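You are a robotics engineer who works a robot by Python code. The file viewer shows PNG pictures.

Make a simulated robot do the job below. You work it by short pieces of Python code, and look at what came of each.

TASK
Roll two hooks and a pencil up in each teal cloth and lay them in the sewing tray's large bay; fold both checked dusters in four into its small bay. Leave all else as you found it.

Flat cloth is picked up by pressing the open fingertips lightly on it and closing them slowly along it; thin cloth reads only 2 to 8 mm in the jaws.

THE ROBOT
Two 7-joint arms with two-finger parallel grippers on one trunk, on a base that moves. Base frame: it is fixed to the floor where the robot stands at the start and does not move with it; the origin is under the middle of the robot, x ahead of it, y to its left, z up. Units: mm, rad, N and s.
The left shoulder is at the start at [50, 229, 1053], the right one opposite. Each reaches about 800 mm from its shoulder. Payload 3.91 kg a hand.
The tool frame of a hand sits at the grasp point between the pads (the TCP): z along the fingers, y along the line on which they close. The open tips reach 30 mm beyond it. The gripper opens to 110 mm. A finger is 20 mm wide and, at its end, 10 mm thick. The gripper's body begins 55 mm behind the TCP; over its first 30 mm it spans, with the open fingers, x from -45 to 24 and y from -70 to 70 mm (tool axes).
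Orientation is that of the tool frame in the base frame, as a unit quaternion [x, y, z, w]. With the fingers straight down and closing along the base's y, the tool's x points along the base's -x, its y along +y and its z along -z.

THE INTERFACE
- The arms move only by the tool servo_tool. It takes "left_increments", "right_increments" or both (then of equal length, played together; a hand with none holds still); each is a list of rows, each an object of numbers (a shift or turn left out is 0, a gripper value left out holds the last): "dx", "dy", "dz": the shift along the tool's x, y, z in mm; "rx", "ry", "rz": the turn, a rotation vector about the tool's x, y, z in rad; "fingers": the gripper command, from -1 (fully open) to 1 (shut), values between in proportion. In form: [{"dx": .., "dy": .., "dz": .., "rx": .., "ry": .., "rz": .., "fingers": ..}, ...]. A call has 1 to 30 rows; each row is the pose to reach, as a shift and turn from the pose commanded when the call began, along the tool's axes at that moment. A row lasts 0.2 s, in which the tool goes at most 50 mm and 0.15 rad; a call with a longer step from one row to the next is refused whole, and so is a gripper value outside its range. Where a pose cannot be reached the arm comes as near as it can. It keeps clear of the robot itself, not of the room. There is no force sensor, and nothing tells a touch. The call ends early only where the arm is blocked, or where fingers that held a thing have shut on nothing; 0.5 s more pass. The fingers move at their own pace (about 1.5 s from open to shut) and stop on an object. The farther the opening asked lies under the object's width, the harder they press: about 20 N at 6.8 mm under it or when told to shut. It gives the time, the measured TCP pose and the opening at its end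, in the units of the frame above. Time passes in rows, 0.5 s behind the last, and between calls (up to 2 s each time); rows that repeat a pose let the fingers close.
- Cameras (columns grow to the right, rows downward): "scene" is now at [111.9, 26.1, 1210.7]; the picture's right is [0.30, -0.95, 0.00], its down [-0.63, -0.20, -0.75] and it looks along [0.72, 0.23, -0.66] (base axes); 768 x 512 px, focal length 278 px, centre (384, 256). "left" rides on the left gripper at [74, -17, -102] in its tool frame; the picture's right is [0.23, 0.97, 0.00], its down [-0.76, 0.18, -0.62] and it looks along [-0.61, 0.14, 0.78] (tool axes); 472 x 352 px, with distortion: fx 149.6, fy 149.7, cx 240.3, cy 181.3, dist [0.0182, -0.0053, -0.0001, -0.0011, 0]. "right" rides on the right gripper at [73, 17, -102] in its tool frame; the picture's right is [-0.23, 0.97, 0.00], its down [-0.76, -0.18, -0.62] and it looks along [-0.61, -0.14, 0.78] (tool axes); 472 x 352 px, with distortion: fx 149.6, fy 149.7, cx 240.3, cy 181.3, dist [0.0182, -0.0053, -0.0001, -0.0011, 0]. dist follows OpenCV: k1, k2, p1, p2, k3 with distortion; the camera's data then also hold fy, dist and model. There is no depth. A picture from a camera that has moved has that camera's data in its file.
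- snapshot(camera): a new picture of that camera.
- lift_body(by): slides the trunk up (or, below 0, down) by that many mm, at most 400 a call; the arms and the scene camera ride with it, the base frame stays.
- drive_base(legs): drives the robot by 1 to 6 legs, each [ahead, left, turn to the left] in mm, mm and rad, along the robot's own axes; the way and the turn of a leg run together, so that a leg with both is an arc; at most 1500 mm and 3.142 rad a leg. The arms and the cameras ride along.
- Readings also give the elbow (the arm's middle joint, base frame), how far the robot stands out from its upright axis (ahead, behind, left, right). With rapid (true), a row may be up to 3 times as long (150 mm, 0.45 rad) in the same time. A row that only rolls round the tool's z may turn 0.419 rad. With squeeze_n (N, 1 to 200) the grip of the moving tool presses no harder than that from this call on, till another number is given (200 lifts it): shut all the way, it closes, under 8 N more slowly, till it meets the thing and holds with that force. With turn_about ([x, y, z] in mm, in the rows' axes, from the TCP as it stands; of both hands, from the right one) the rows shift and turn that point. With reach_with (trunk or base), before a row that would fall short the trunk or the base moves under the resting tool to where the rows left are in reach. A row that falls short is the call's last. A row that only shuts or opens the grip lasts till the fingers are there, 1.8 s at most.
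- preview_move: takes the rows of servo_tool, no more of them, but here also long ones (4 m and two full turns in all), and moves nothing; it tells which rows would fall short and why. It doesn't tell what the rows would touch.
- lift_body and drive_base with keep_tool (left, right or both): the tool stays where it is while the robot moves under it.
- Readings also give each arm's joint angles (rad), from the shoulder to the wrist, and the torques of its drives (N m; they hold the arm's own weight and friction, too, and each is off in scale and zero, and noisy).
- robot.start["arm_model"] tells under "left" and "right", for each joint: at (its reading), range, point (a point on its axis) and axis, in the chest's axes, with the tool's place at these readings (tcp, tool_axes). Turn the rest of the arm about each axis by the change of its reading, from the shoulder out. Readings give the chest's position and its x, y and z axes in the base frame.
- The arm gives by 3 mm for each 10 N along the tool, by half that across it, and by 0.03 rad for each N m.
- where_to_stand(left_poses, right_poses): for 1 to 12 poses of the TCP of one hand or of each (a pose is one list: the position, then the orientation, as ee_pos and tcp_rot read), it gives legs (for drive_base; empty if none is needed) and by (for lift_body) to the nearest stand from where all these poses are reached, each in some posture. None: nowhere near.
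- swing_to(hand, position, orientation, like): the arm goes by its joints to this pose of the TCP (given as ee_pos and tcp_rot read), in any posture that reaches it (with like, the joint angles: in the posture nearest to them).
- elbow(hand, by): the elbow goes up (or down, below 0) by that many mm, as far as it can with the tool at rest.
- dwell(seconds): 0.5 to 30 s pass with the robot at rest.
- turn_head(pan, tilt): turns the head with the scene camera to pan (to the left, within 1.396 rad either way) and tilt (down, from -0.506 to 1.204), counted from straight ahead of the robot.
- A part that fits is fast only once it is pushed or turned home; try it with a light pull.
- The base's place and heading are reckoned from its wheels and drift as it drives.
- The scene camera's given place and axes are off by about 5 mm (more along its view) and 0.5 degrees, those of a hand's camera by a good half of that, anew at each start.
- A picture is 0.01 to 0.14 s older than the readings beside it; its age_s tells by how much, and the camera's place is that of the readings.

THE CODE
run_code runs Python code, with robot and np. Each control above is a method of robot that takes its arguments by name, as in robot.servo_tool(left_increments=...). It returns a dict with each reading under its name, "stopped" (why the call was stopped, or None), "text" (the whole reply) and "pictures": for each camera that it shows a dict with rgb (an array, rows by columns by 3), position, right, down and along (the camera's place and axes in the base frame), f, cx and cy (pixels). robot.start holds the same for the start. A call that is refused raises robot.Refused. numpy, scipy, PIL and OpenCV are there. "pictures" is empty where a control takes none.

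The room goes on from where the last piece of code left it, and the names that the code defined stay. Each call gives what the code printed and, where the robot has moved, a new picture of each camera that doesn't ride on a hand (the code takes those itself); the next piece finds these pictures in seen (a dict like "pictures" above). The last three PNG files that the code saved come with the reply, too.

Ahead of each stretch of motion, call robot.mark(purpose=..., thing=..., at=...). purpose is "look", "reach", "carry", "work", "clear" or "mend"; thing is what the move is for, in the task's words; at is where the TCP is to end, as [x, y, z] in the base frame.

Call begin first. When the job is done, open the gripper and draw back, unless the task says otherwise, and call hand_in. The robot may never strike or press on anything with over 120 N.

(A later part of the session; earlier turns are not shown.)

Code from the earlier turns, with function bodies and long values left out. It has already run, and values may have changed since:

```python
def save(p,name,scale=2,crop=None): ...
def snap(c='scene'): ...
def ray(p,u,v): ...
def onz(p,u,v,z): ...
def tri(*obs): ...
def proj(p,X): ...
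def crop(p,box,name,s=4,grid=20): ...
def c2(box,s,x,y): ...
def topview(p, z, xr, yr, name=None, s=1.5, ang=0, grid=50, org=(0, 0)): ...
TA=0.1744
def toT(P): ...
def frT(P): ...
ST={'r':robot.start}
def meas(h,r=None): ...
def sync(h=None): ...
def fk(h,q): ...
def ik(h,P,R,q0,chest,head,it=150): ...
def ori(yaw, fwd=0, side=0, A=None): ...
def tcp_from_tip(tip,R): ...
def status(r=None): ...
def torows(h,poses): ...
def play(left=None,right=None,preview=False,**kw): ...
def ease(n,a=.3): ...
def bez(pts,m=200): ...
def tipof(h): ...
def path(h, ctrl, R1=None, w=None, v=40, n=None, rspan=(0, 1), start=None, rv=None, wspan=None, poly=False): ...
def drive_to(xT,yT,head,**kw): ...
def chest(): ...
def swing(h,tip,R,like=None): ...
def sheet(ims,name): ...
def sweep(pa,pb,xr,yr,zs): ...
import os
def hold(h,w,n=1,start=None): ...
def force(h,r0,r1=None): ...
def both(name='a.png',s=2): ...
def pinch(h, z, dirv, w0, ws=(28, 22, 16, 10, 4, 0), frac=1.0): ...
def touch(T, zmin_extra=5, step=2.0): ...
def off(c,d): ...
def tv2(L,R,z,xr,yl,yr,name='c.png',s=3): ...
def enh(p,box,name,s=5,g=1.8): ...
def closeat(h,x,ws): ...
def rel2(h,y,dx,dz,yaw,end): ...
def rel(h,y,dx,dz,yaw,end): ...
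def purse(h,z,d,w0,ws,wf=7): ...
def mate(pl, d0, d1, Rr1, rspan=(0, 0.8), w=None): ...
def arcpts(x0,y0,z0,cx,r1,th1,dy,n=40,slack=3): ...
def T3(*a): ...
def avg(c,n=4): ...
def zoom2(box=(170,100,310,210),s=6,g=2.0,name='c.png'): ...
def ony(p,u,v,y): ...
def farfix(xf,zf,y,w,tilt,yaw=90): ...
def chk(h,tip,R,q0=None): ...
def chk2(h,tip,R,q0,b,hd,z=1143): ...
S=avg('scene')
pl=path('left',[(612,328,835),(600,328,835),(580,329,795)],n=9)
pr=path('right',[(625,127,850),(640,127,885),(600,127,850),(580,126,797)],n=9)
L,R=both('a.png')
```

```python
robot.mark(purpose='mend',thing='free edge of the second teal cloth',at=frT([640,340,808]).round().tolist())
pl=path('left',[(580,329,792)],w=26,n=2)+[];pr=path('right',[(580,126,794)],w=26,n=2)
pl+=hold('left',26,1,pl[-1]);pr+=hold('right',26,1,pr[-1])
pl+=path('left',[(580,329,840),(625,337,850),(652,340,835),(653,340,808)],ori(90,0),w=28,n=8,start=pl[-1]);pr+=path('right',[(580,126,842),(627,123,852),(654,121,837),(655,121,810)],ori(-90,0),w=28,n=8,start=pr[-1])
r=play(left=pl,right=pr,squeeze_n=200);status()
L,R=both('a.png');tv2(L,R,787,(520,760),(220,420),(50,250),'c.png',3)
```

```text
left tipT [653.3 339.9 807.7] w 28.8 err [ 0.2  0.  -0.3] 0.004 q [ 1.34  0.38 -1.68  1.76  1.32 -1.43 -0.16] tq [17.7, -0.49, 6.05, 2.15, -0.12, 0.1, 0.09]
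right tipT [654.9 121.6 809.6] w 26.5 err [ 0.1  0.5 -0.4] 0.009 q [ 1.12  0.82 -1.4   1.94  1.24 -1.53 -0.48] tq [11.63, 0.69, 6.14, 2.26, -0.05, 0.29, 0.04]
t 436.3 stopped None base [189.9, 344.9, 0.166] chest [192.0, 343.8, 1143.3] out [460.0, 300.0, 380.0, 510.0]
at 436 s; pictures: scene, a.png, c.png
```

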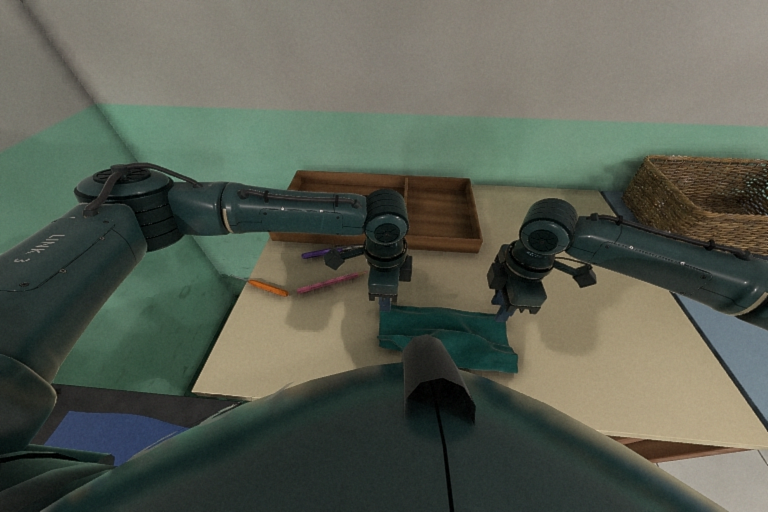

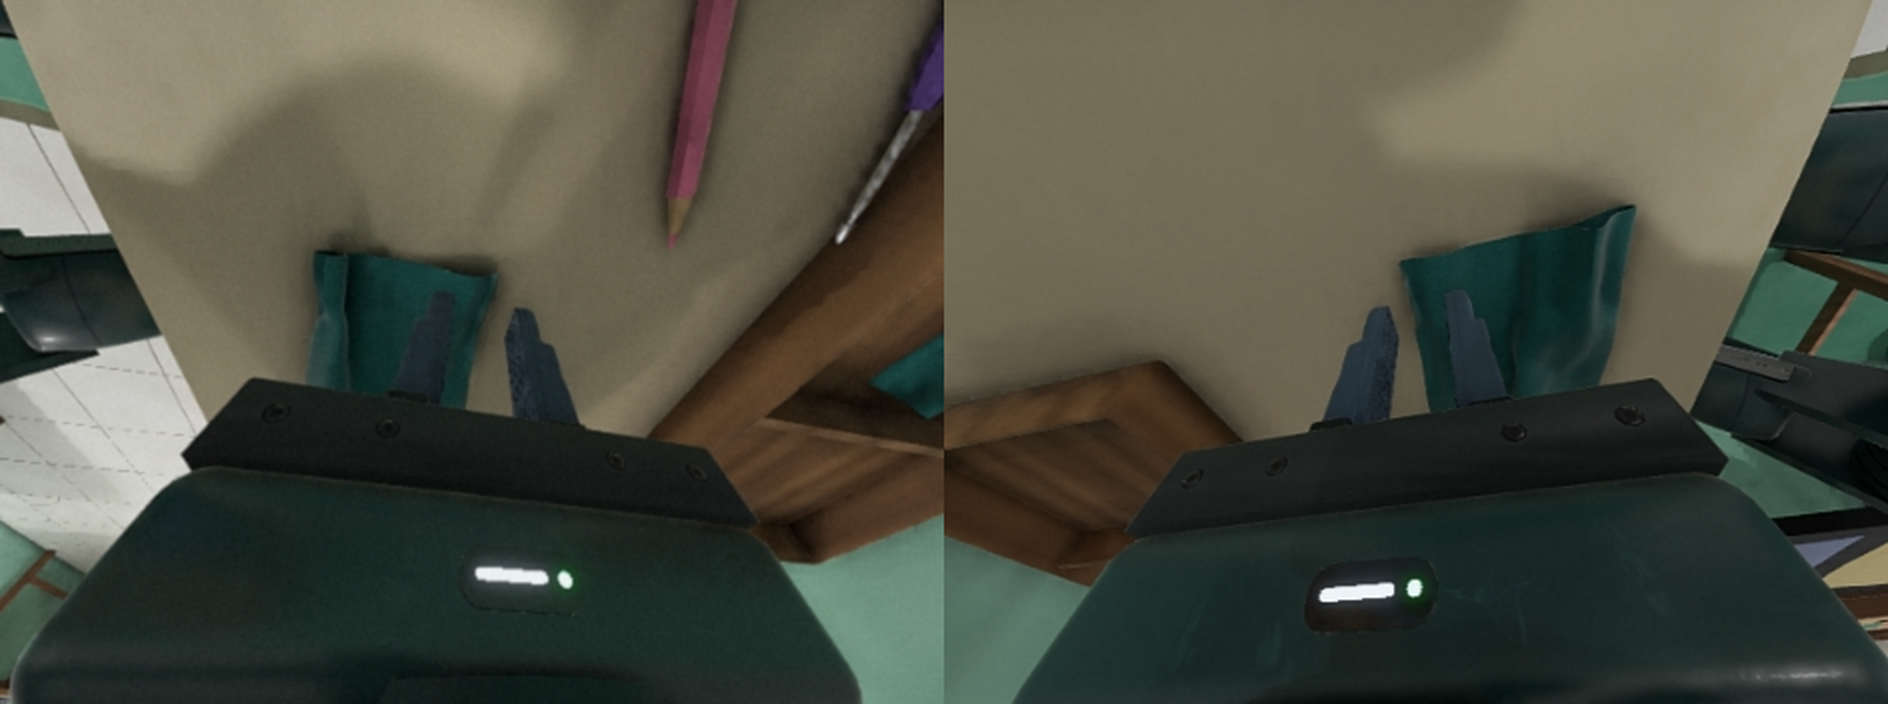

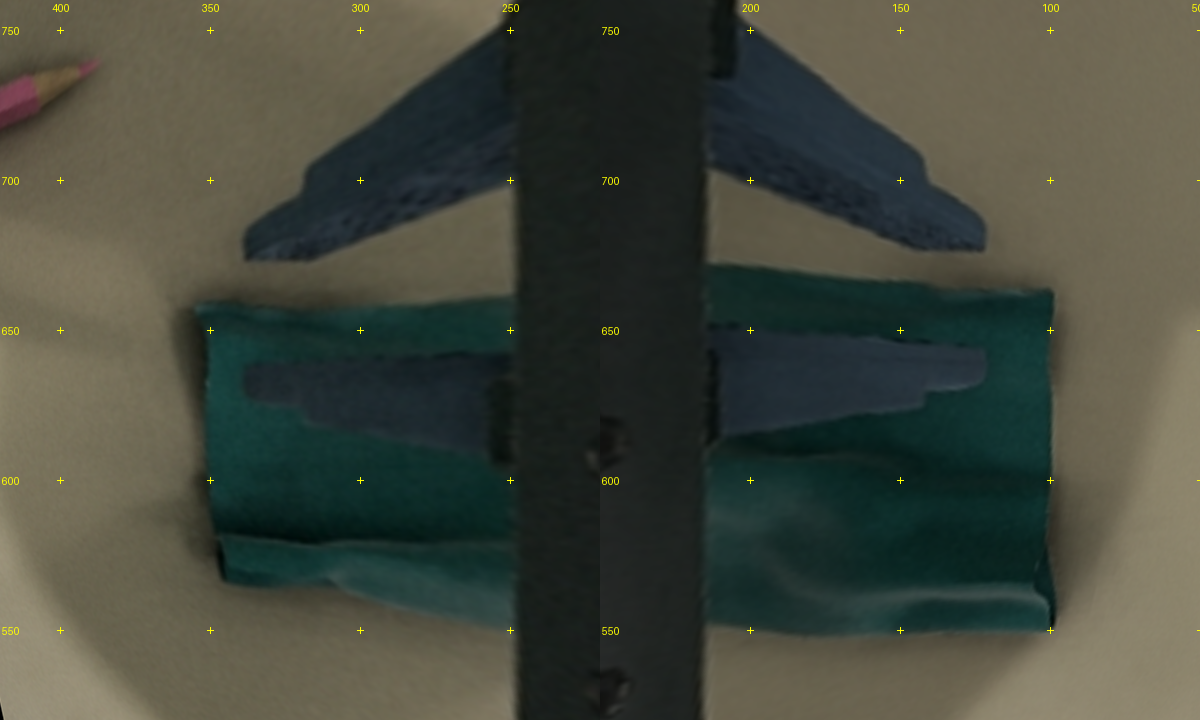

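```python
r0=ST['r'];r=play(left=path('left',[(654,339,778.3)],n=3),right=path('right',[(659,121,780.5)],n=3));status();print(force('left',r0),force('right',r0))
```

```text
left tipT [653.9 338.6 780.1] w 28.8 err [-0.1 -0.2  1.8] 0.004 q [ 1.31  0.37 -1.72  1.72  1.29 -1.36 -0.17] tq [14.11, -1.21, 4.18, 1.05, -0.12, 0.19, 0.09]
right tipT [658.9 121.8 782. ] w 26.5 err [0.  0.7 1.5] 0.007 q [ 1.08  0.79 -1.42  1.88  1.19 -1.48 -0.5 ] tq [10.72, 0.15, 4.73, 1.94, -0.03, 0.49, 0.05]
t 437.3 stopped None base [189.9, 344.9, 0.166] chest [191.3, 344.2, 1144.2] out [460.0, 300.0, 380.0, 500.0]
[ 0.1 -0.8 -7.8] [ 0.3  0.9 -4.7]
at 437 s; pictures: scene
```

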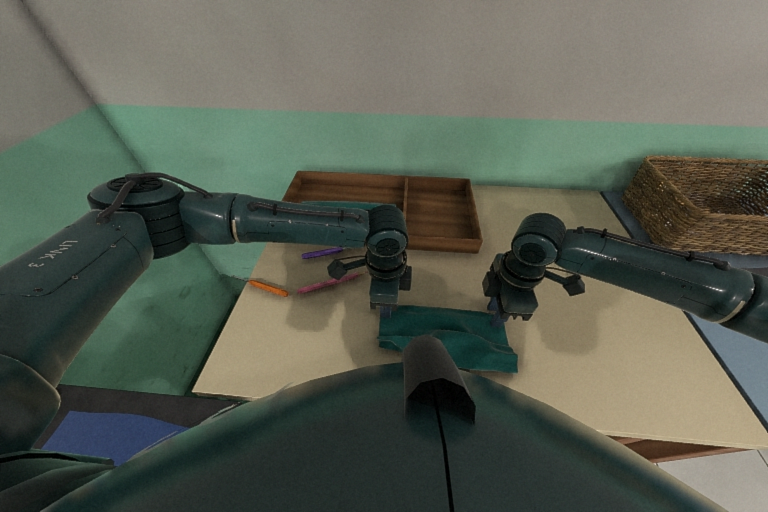

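```python
r=play(left=pinch('left',778.2,(-1,0,0),28.5,ws=(21,14,8,3,0)),right=pinch('right',780.2,(-1,0,0),26.5,ws=(20,14,8,3,0)));status()
if min(r['left_grip_width'],r['right_grip_width'])>1:
    robot.mark(purpose='mend',thing='hang the second teal cloth open and spread it',at=frT([505,340,817]).round().tolist())
    pl=path('left',[(641,335,800),(630,334,900),(660,335,1030),(735,337,1055)],ori(90,15),n=16,rspan=(.3,1))
    pr=path('right',[(647,123,802),(635,123,902),(665,124,1032),(740,126,1057)],ori(-90,15),n=16,rspan=(.3,1))
    play(left=pl,right=pr,preview=True)
```

```text
left tipT [641.9 337.5 780. ] w 2.2 err [ 0.6 -1.3  1.8] 0.007 q [ 1.31  0.37 -1.73  1.76  1.28 -1.37 -0.13] tq [13.79, 0.14, 3.81, 1.03, -0.03, -0.12, 0.09]
right tipT [646.9 122.  782.3] w 1.8 err [-0.4  0.9  2.1] 0.005 q [ 1.07  0.82 -1.42  1.93  1.17 -1.48 -0.47] tq [9.71, 1.4, 4.37, 0.87, -0.06, -0.01, 0.01]
t 439.2 stopped None base [189.9, 344.9, 0.166] chest [191.4, 344.2, 1144.0] out [450.0, 300.0, 380.0, 510.0]
every row is in reach
at 439 s; pictures: scene
```

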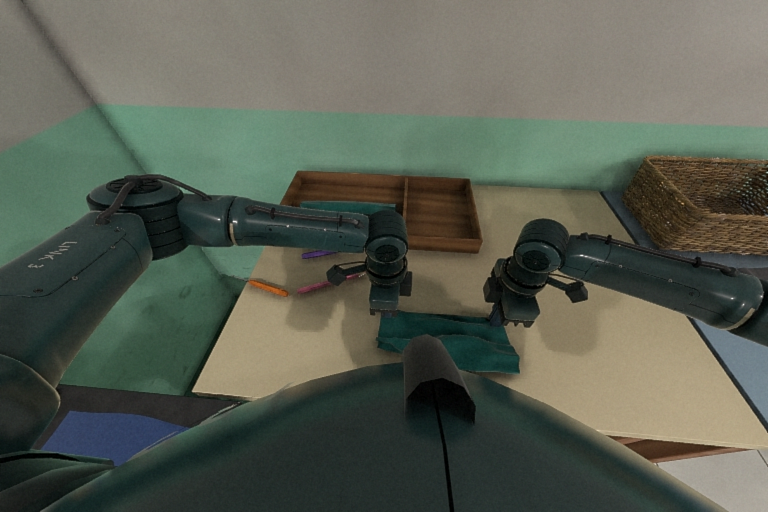

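```python
r=play(left=pl,right=pr);status()
L,R=both('a.png')
S=avg('scene');enh(S,(330,80,580,330),'s.png',5,1.6)
```

```text
left tipT [ 735.6  337.1 1055.4] w 2.2 err [0.5 0.1 0.4] 0.003 q [ 1.77  0.35 -1.43  1.65  1.52 -1.7  -0.27] tq [19.26, -0.15, 5.76, -1.14, -0.32, 0.06, 0.16]
right tipT [ 739.8  126.4 1057.1] w 1.8 err [-0.3  0.2  0.1] 0.006 q [ 1.63  0.73 -1.24  1.81  1.47 -1.79 -0.53] tq [13.0, -0.35, 5.95, -0.34, -0.3, 0.45, 0.1]
t 443.5 stopped None base [189.9, 344.9, 0.166] chest [191.9, 344.0, 1143.8] out [520.0, 300.0, 380.0, 490.0]
at 445 s; pictures: scene, a.png, s.png
```

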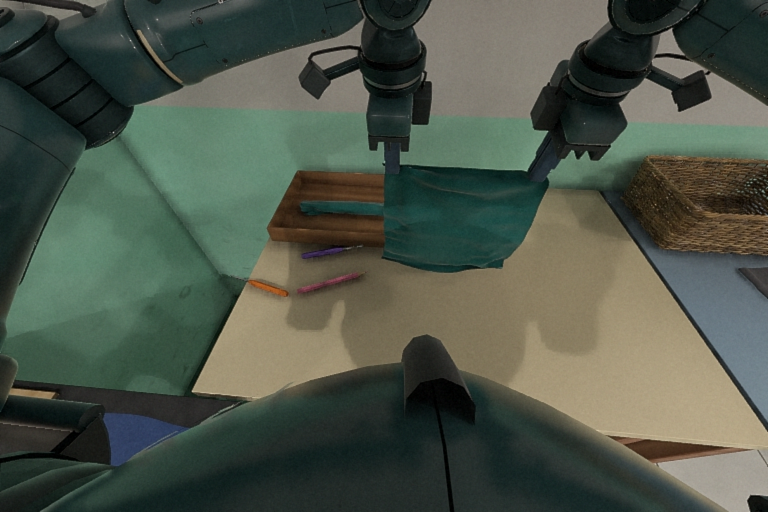

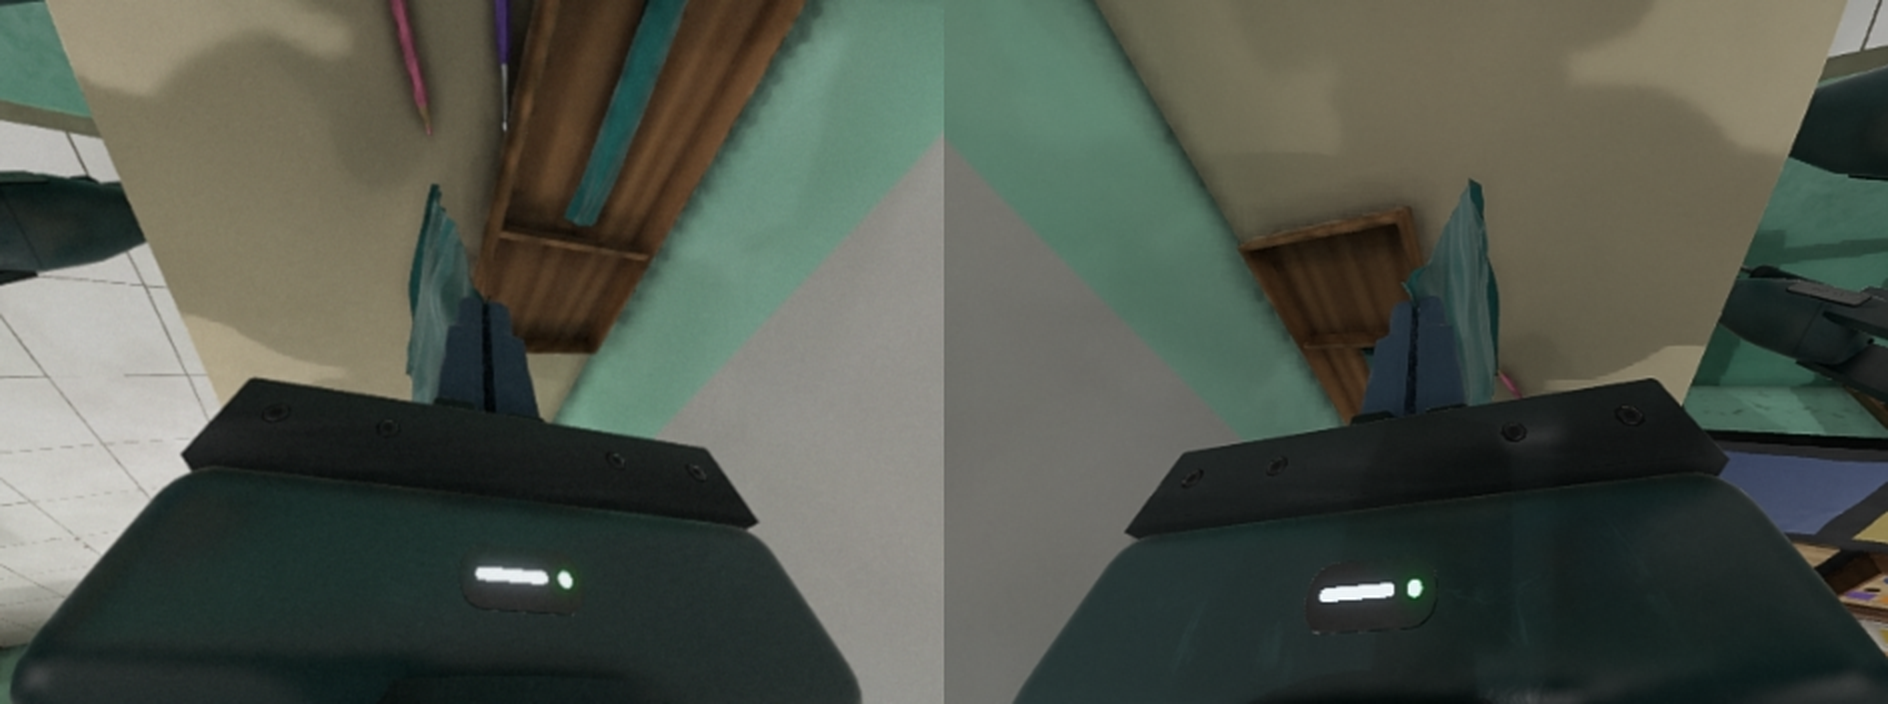

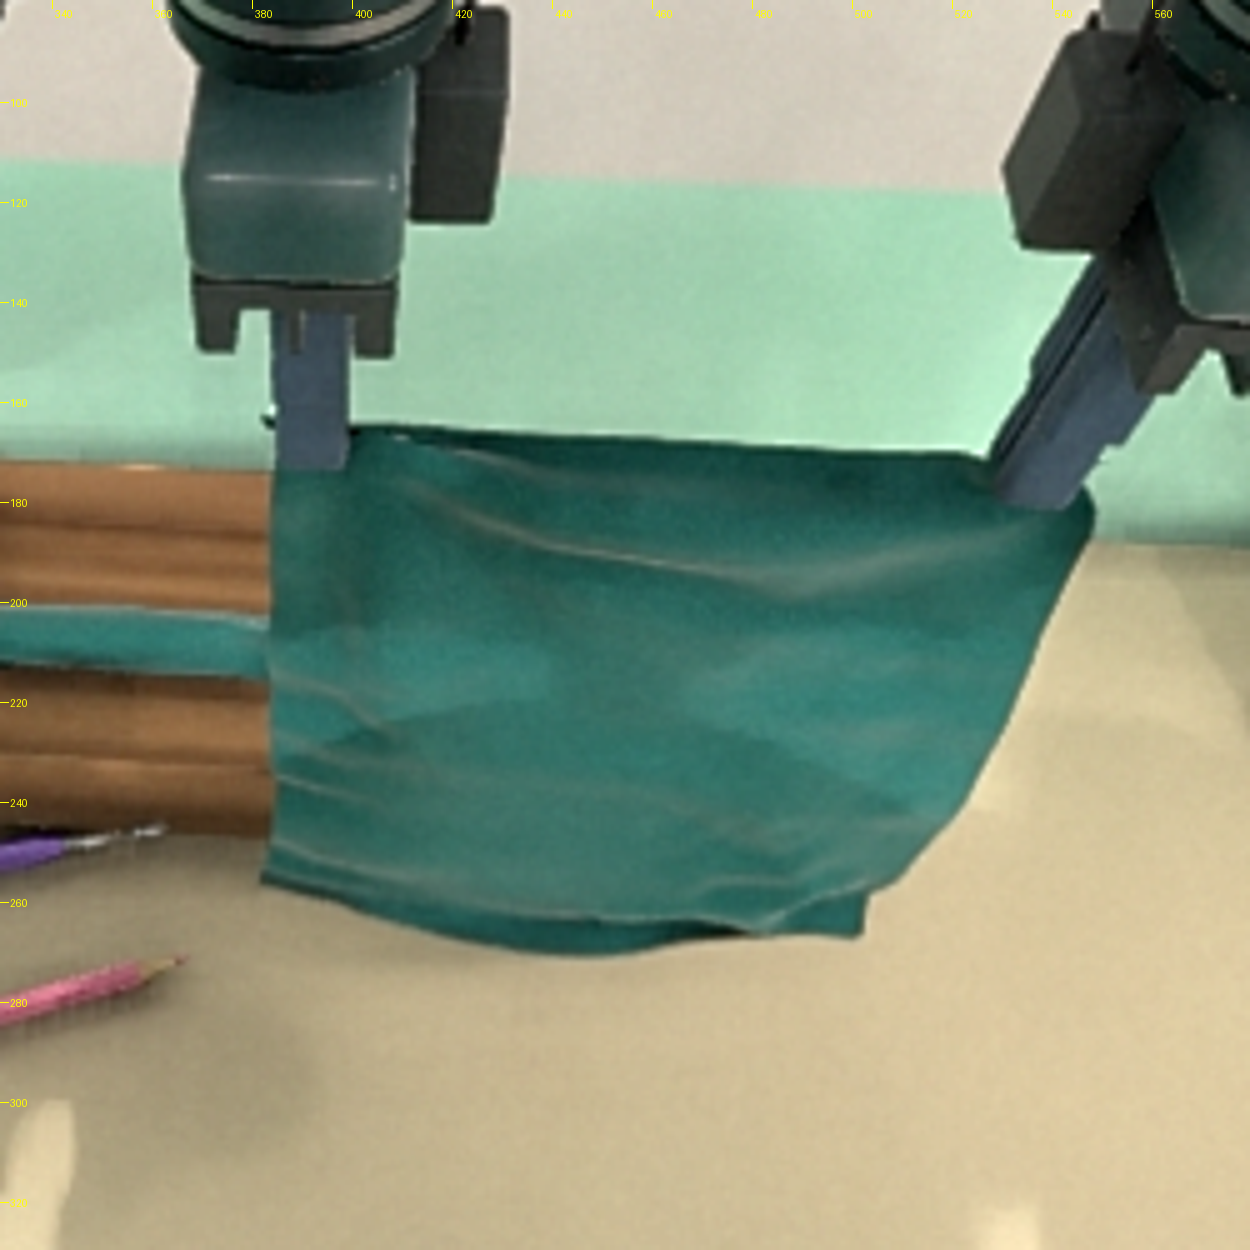

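```python
L=avg('left');R=avg('right')
for nm,a in dict(bl=((S,382,255.5),(L,216.5,92.5)),br=((S,501.5,266.5),(R,263.5,90.5))).items():
    x,e=tri(*a);print(nm,toT(x).round(1),e)
enh(L,(185,75,265,195),'l.png',8,2.2);enh(R,(215,75,295,195),'r.png',8,2.2);sheet(['l.png','r.png'],'a.png');os.remove('l.png');os.remove('r.png')
```

```text
bl [737.7 353.8 856.4] [2.1, 2.1]
br [742.8 105.9 845.1] [2.1, 2.1]
at 445 s; pictures: a.png
```

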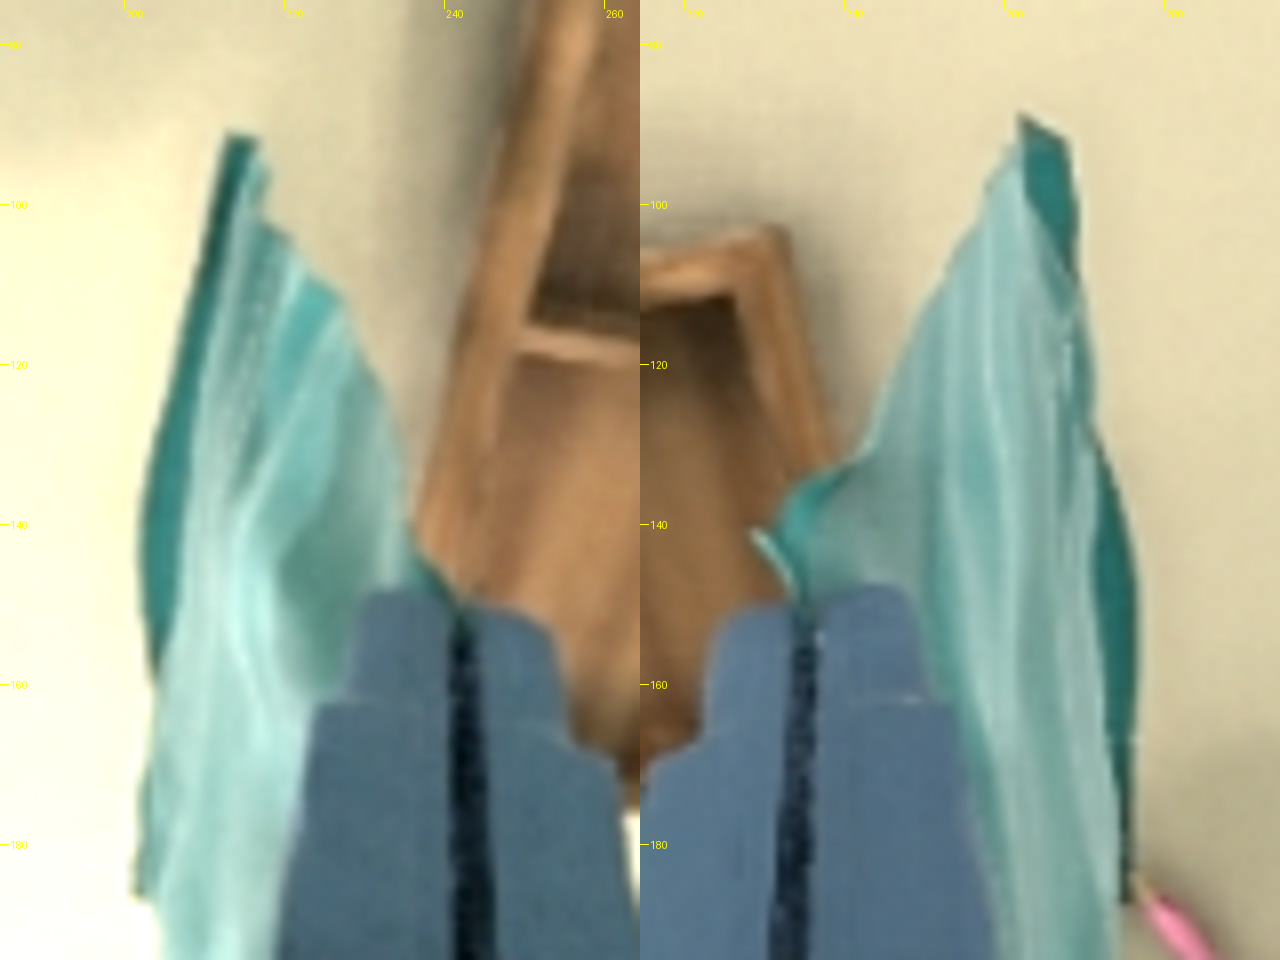

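```python
c=[(765,337,1040),(788,337,1012),(783,337,993),(745,337,974),(690,337,935),(600,337,865),(540,337,805),(524,337,787)]
from scipy.ndimage import gaussian_filter1d
def smooth(p0,c,sig=12):
    C=np.array([p0]+list(c),float);Ln=np.r_[0,np.cumsum(np.linalg.norm(np.diff(C,axis=0),axis=1))];s=np.arange(0,Ln[-1],1.);s=np.r_[s,Ln[-1]]
    P=np.c_[[np.interp(s,Ln,C[:,k]) for k in range(3)]].T;m=min(len(P)-1,4*int(sig)+1)
    Q=np.r_[2*P[0]-P[m:0:-1],P,2*P[-1]-P[-2:-m-2:-1]];Q=gaussian_filter1d(Q,sig,axis=0)[m:m+len(P)];return [tuple(q) for q in Q[1:]]
cl=smooth(tipof('left'),c,8);cr=smooth(tipof('right'),off(c,[5,-211,2]),8)
pl=path('left',cl,ori(90,3),poly=True,n=22,rspan=(.3,1));pr=path('right',cr,ori(-90,3),poly=True,n=22,rspan=(.3,1))
r=play(left=pl,right=pr,preview=True)
if 'every row' in r['text']:
    r=play(left=pl,right=pr);status()
    L,R=both('a.png');tv2(L,R,787,(480,800),(220,420),(50,250),'c.png',3)
    S=avg('scene');topview(S,790,(480,830),(50,420),'t.png',3,ang=TA)
```

```text
every row is in reach
left tipT [524.7 336.8 786.7] w 2.2 err [ 0.7 -0.3 -0.3] 0.004 q [ 1.27  0.36 -1.82  2.16  1.09 -1.47  0.3 ] tq [13.31, -1.25, 5.13, 3.28, -0.04, -0.13, 0.17]
right tipT [528.7 126.6 789.5] w 1.8 err [-0.2  0.4  0.5] 0.006 q [ 1.06  0.96 -1.61  2.38  0.99 -1.47 -0.12] tq [8.15, 1.74, 4.23, 2.89, -0.08, 0.26, 0.07]
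t 450.2 stopped None base [189.9, 344.9, 0.166] chest [191.9, 344.1, 1143.8] out [400.0, 300.0, 380.0, 530.0]
at 450 s; pictures: scene, a.png, c.png, t.png
```

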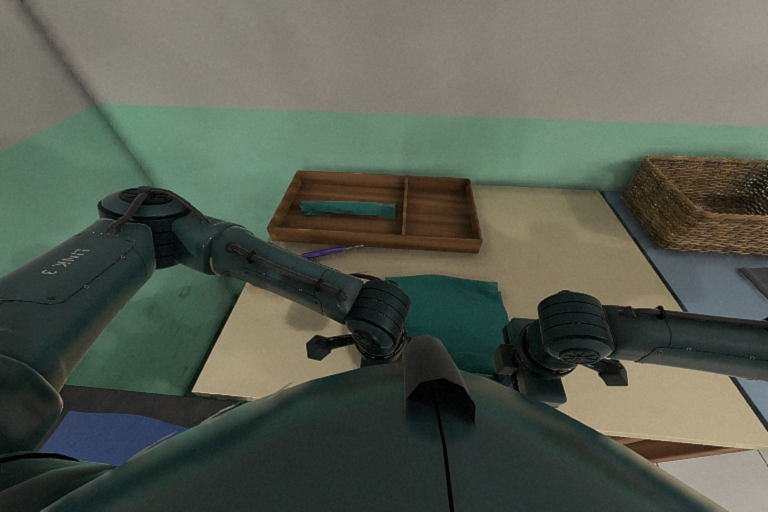

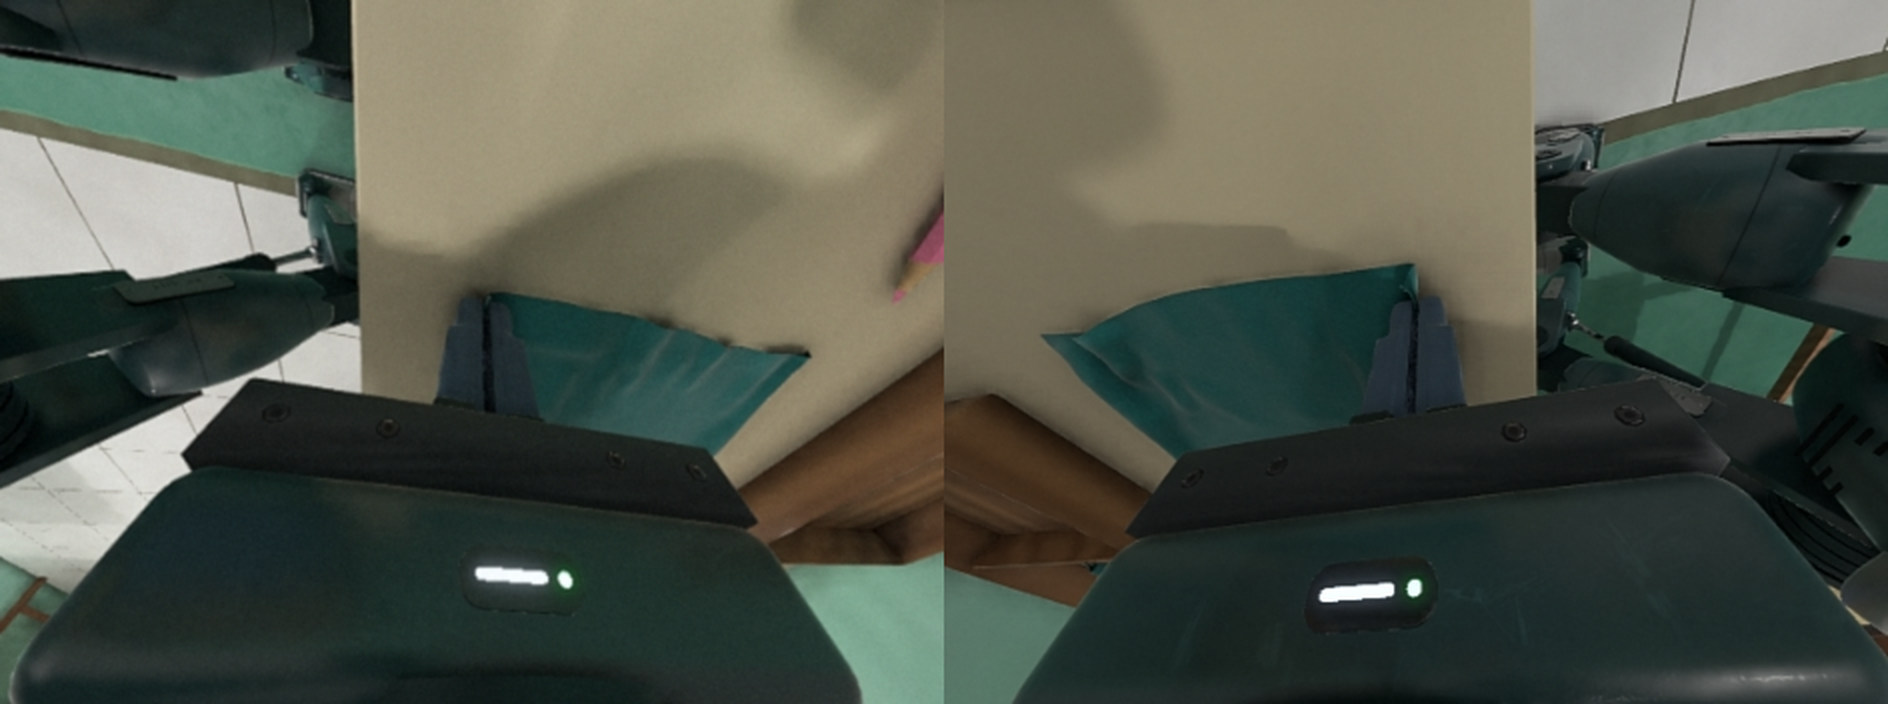

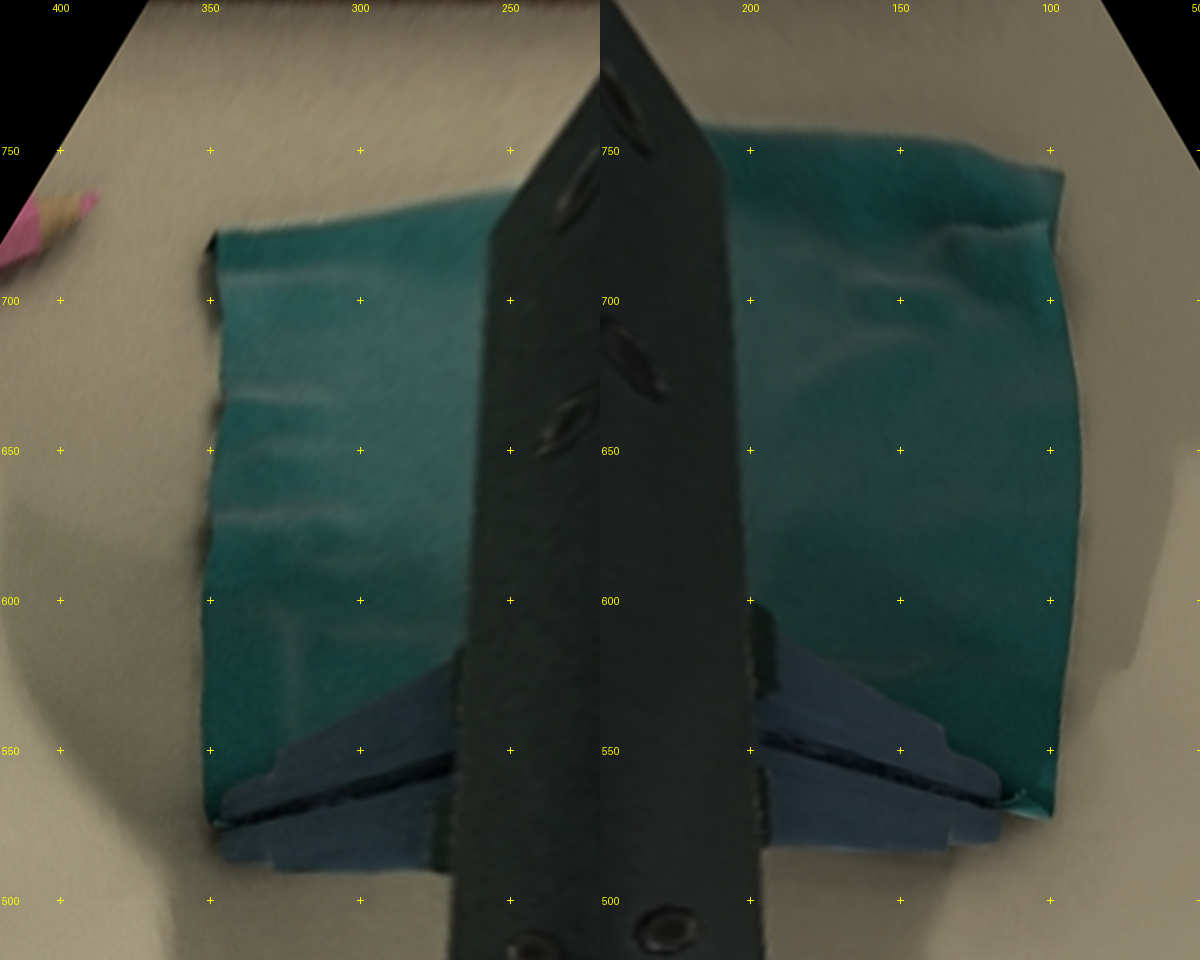

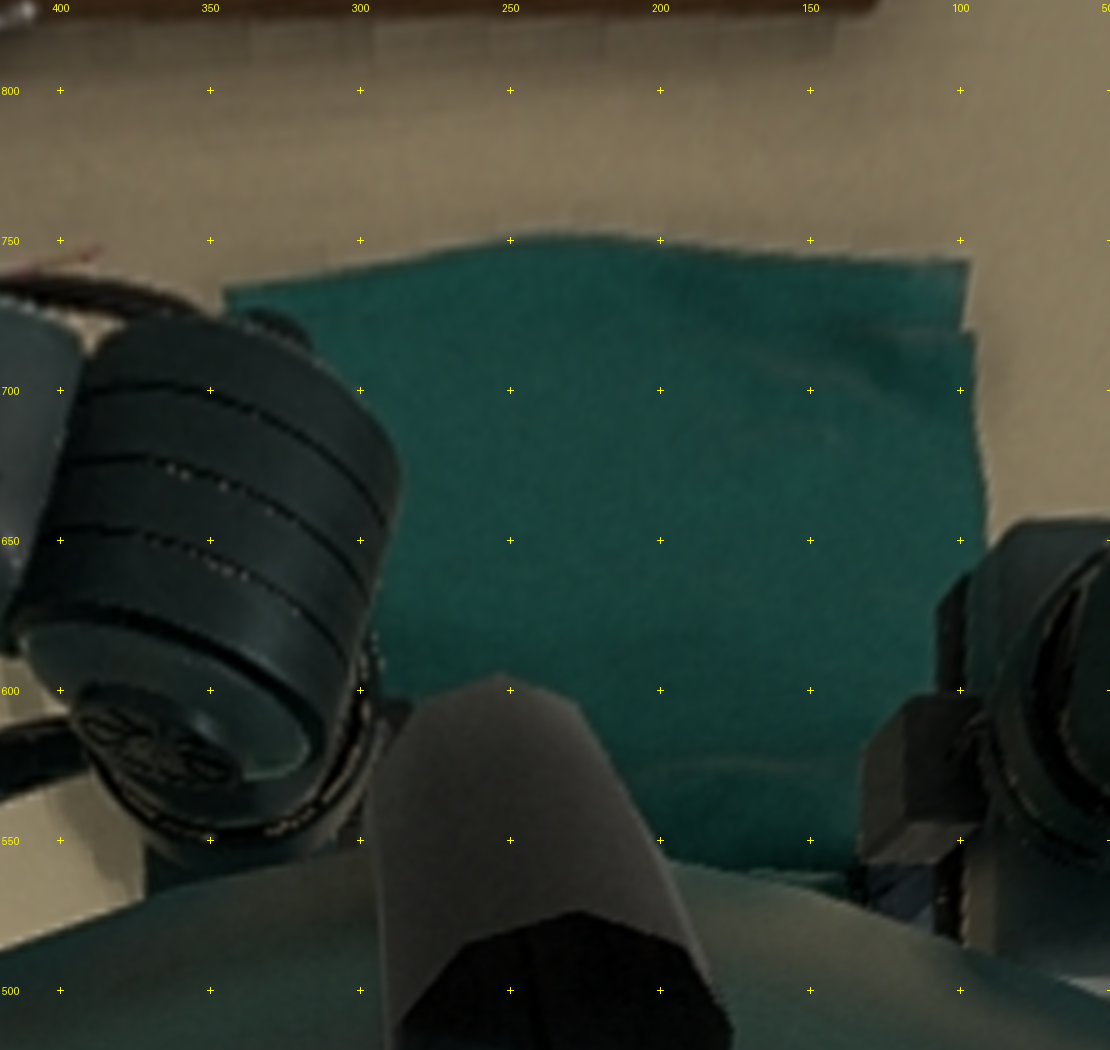

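```python
pl=path('left',[(523,337,784)],ori(90,0),w=20,n=2);pr=path('right',[(528,126,786)],ori(-90,0),w=20,n=2)
pl+=hold('left',20,1,pl[-1]);pr+=hold('right',20,1,pr[-1])
pl+=path('left',[(505,337,783.5),(498,337,790),(505,340,825)],poly=True,n=4,start=pl[-1]);pr+=path('right',[(510,126,785.5),(503,126,792),(515,126,827)],poly=True,n=4,start=pr[-1])
r=play(left=pl,right=pr,preview=True)
if 'every row' in r['text']:
    r=play(left=pl,right=pr)
    robot.mark(purpose='mend',thing='purple hook',at=frT([780,525,811]).round().tolist())
    pl=path('left',[(530,360,880),(740,500,890),(778,524,840)],ori(110,0),w=26,n=14);pr=path('right',[(540,124,880),(700,118,880),(742,115,860)],ori(-90,0),w=28,n=14)
    r=play(left=pl,right=pr);status()
    L,R=both('a.png');topview(L,791,(660,840),(380,680),'l.png',4,ang=TA,grid=20)
    S=avg('scene');topview(S,790,(480,830),(50,420),'t.png',3,ang=TA)
```

```text
every row is in reach
left tipT [777.8 523.9 839.3] w 26.2 err [-0.1 -0.  -0.7] 0.006 q [ 1.4   0.69 -1.59  1.43  1.46 -1.43 -0.47] tq [19.73, 0.34, 6.1, 1.29, -0.08, 0.08, 0.19]
right tipT [741.7 115.7 860.9] w 27.8 err [-0.3  0.8  0.9] 0.002 q [ 1.32  0.69 -1.42  1.61  1.38 -1.57 -0.67] tq [14.12, 0.34, 6.4, 1.08, -0.15, 0.42, 0.06]
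t 455.3 stopped None base [189.9, 344.9, 0.166] chest [192.0, 343.8, 1145.3] out [590.0, 300.0, 470.0, 480.0]
at 455 s; pictures: scene, a.png, l.png, t.png
```

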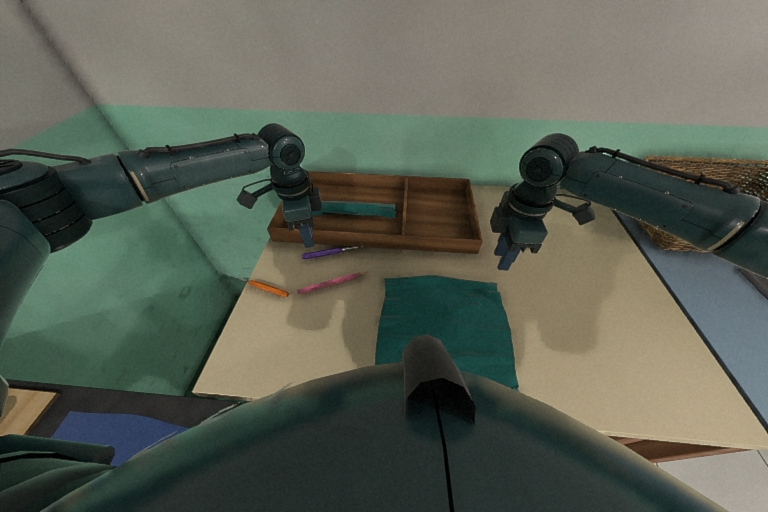

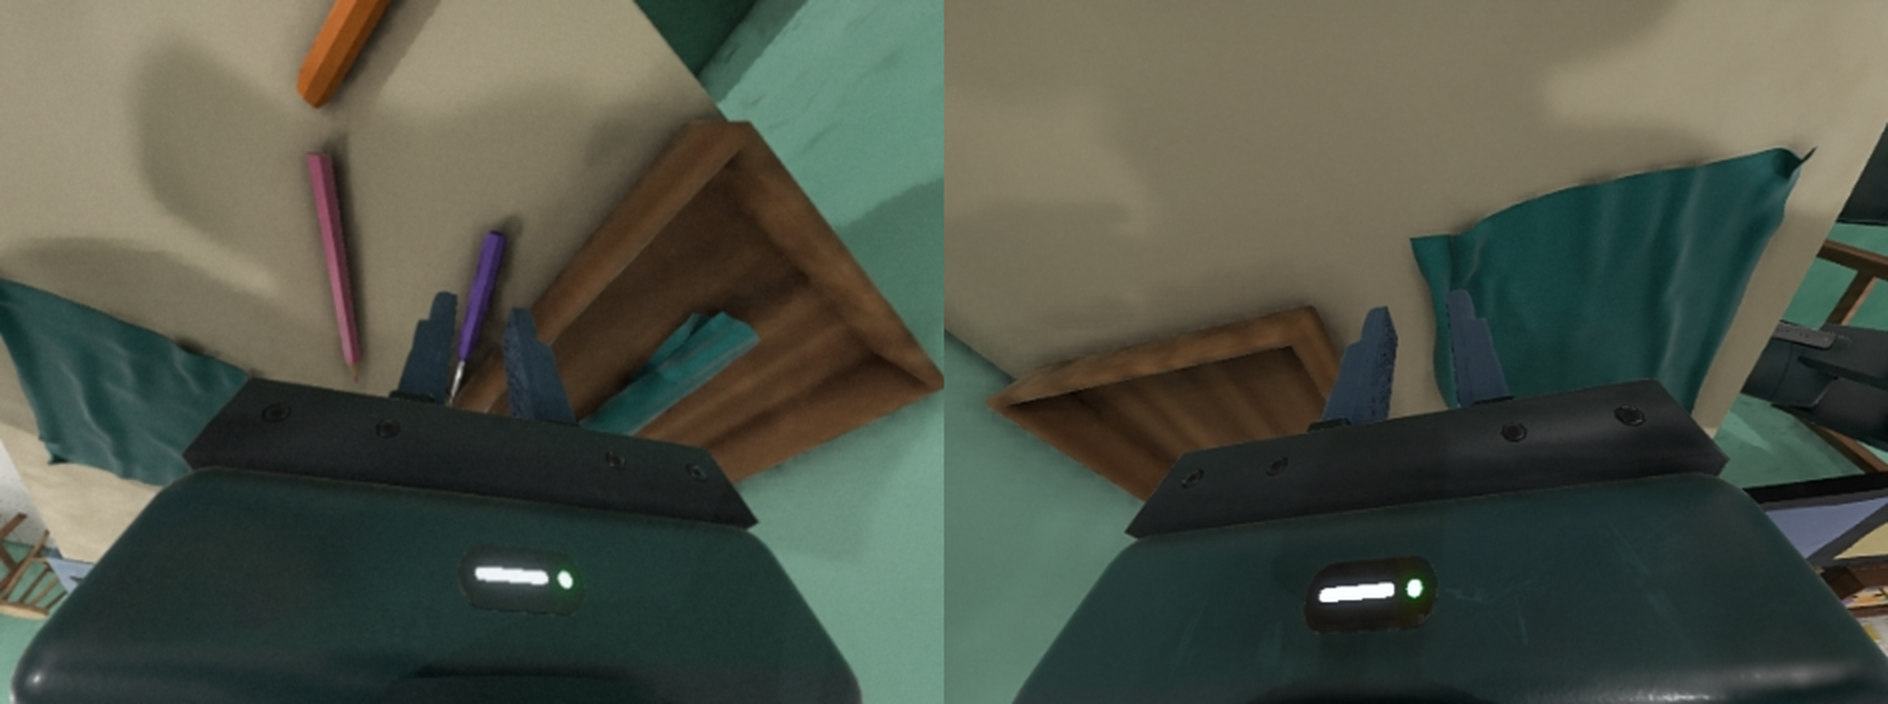

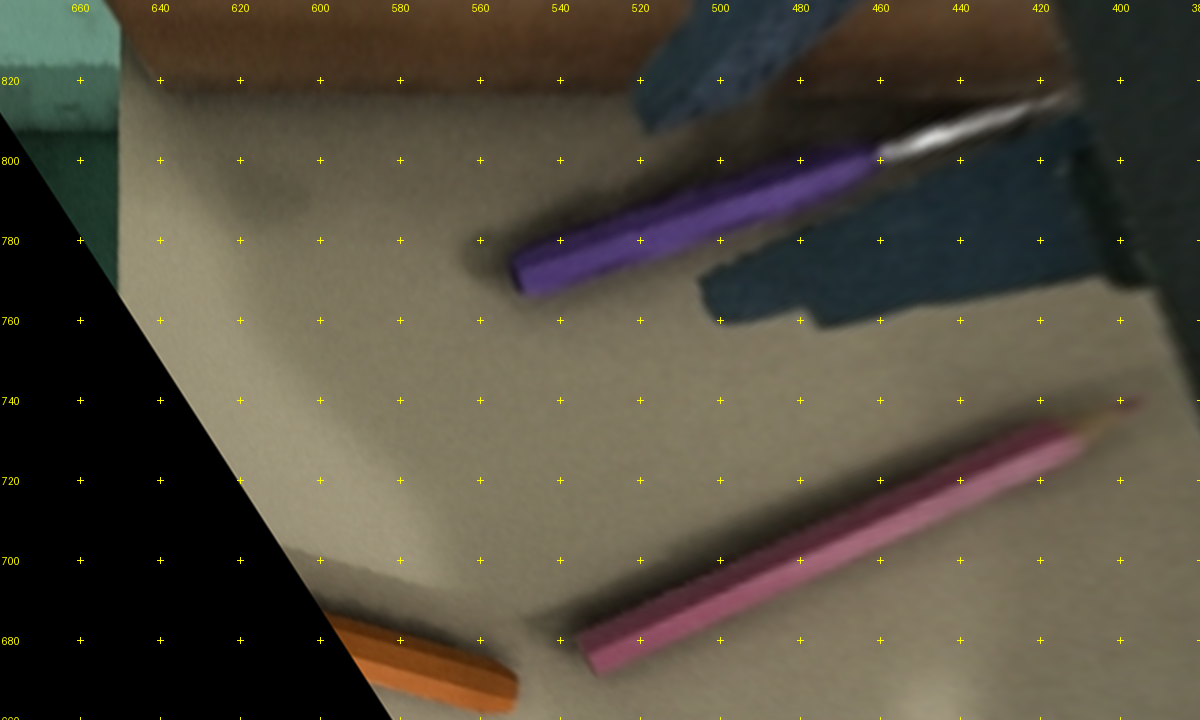

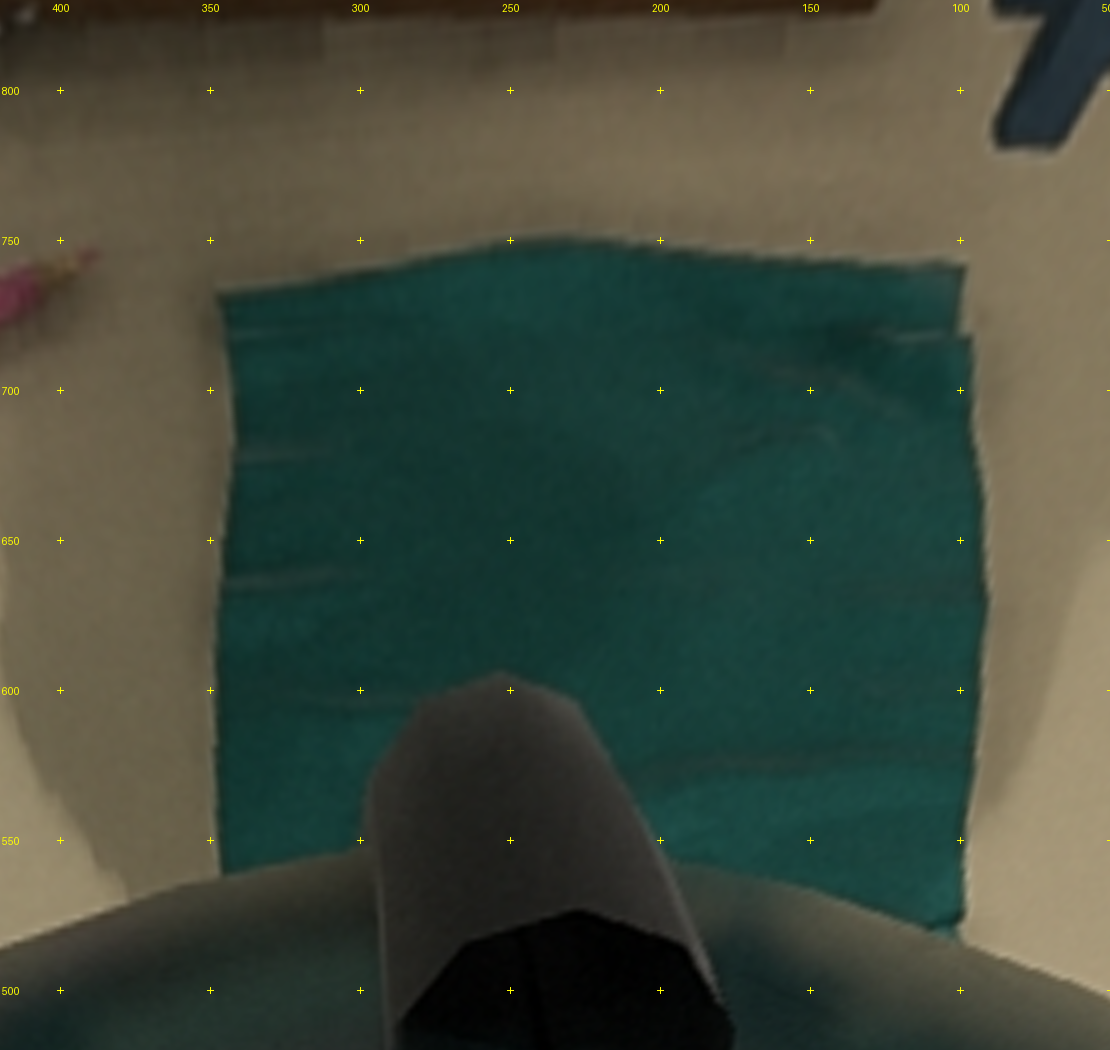

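```python
pl=path('left',[(780,522,810),(780.5,522,781)],ori(108.6,0),w=23,n=5)
pl+=hold('left',0,1,pl[-1])
r=play(left=pl);status()
if r['left_grip_width']>6:
    robot.mark(purpose='mend',thing='purple hook back onto the second teal cloth',at=frT([678,262,813]).round().tolist())
    pl=path('left',[(772,522,830),(720,420,850),(678,262,850),(678,262,800)],ori(90,0),n=14,rspan=(.1,.8))
    r=play(left=pl);status()
L,R=both('a.png');topview(L,790,(600,780),(100,380),'l.png',4,ang=TA,grid=20)
```

```text
left tipT [781.  521.6 780.6] w 13.0 err [ 0.4 -0.4 -0.4] 0.006 q [ 1.3   0.64 -1.61  1.35  1.4  -1.33 -0.51] tq [19.38, 1.1, 5.57, 1.41, -0.01, 0.06, 0.13]
right tipT [742.  115.5 860.7] w 27.8 err [-0.   0.5  0.7] 0.002 q [ 1.32  0.69 -1.42  1.61  1.38 -1.57 -0.67] tq [14.3, 0.02, 6.61, 1.17, -0.05, 0.24, -0.03]
t 457.2 stopped None base [189.9, 344.9, 0.166] chest [192.0, 343.8, 1145.3] out [590.0, 300.0, 460.0, 480.0]
left tipT [678.7 261.8 799.7] w 13.0 err [ 0.7 -0.2 -0.3] 0.003 q [ 1.34  0.11 -1.68  1.45  1.35 -1.42 -0.2 ] tq [18.56, -1.35, 5.99, 2.33, -0.08, 0.13, 0.11]
right tipT [742.  115.6 859.9] w 27.8 err [ 0.   0.6 -0.1] 0.002 q [ 1.32  0.69 -1.42  1.61  1.38 -1.57 -0.67] tq [14.08, 0.57, 6.24, 1.1, -0.07, 0.32, 0.03]
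t 460.5 stopped None base [189.9, 344.9, 0.166] chest [192.1, 343.8, 1143.5] out [550.0, 300.0, 300.0, 480.0]
at 460 s; pictures: scene, a.png, l.png
```

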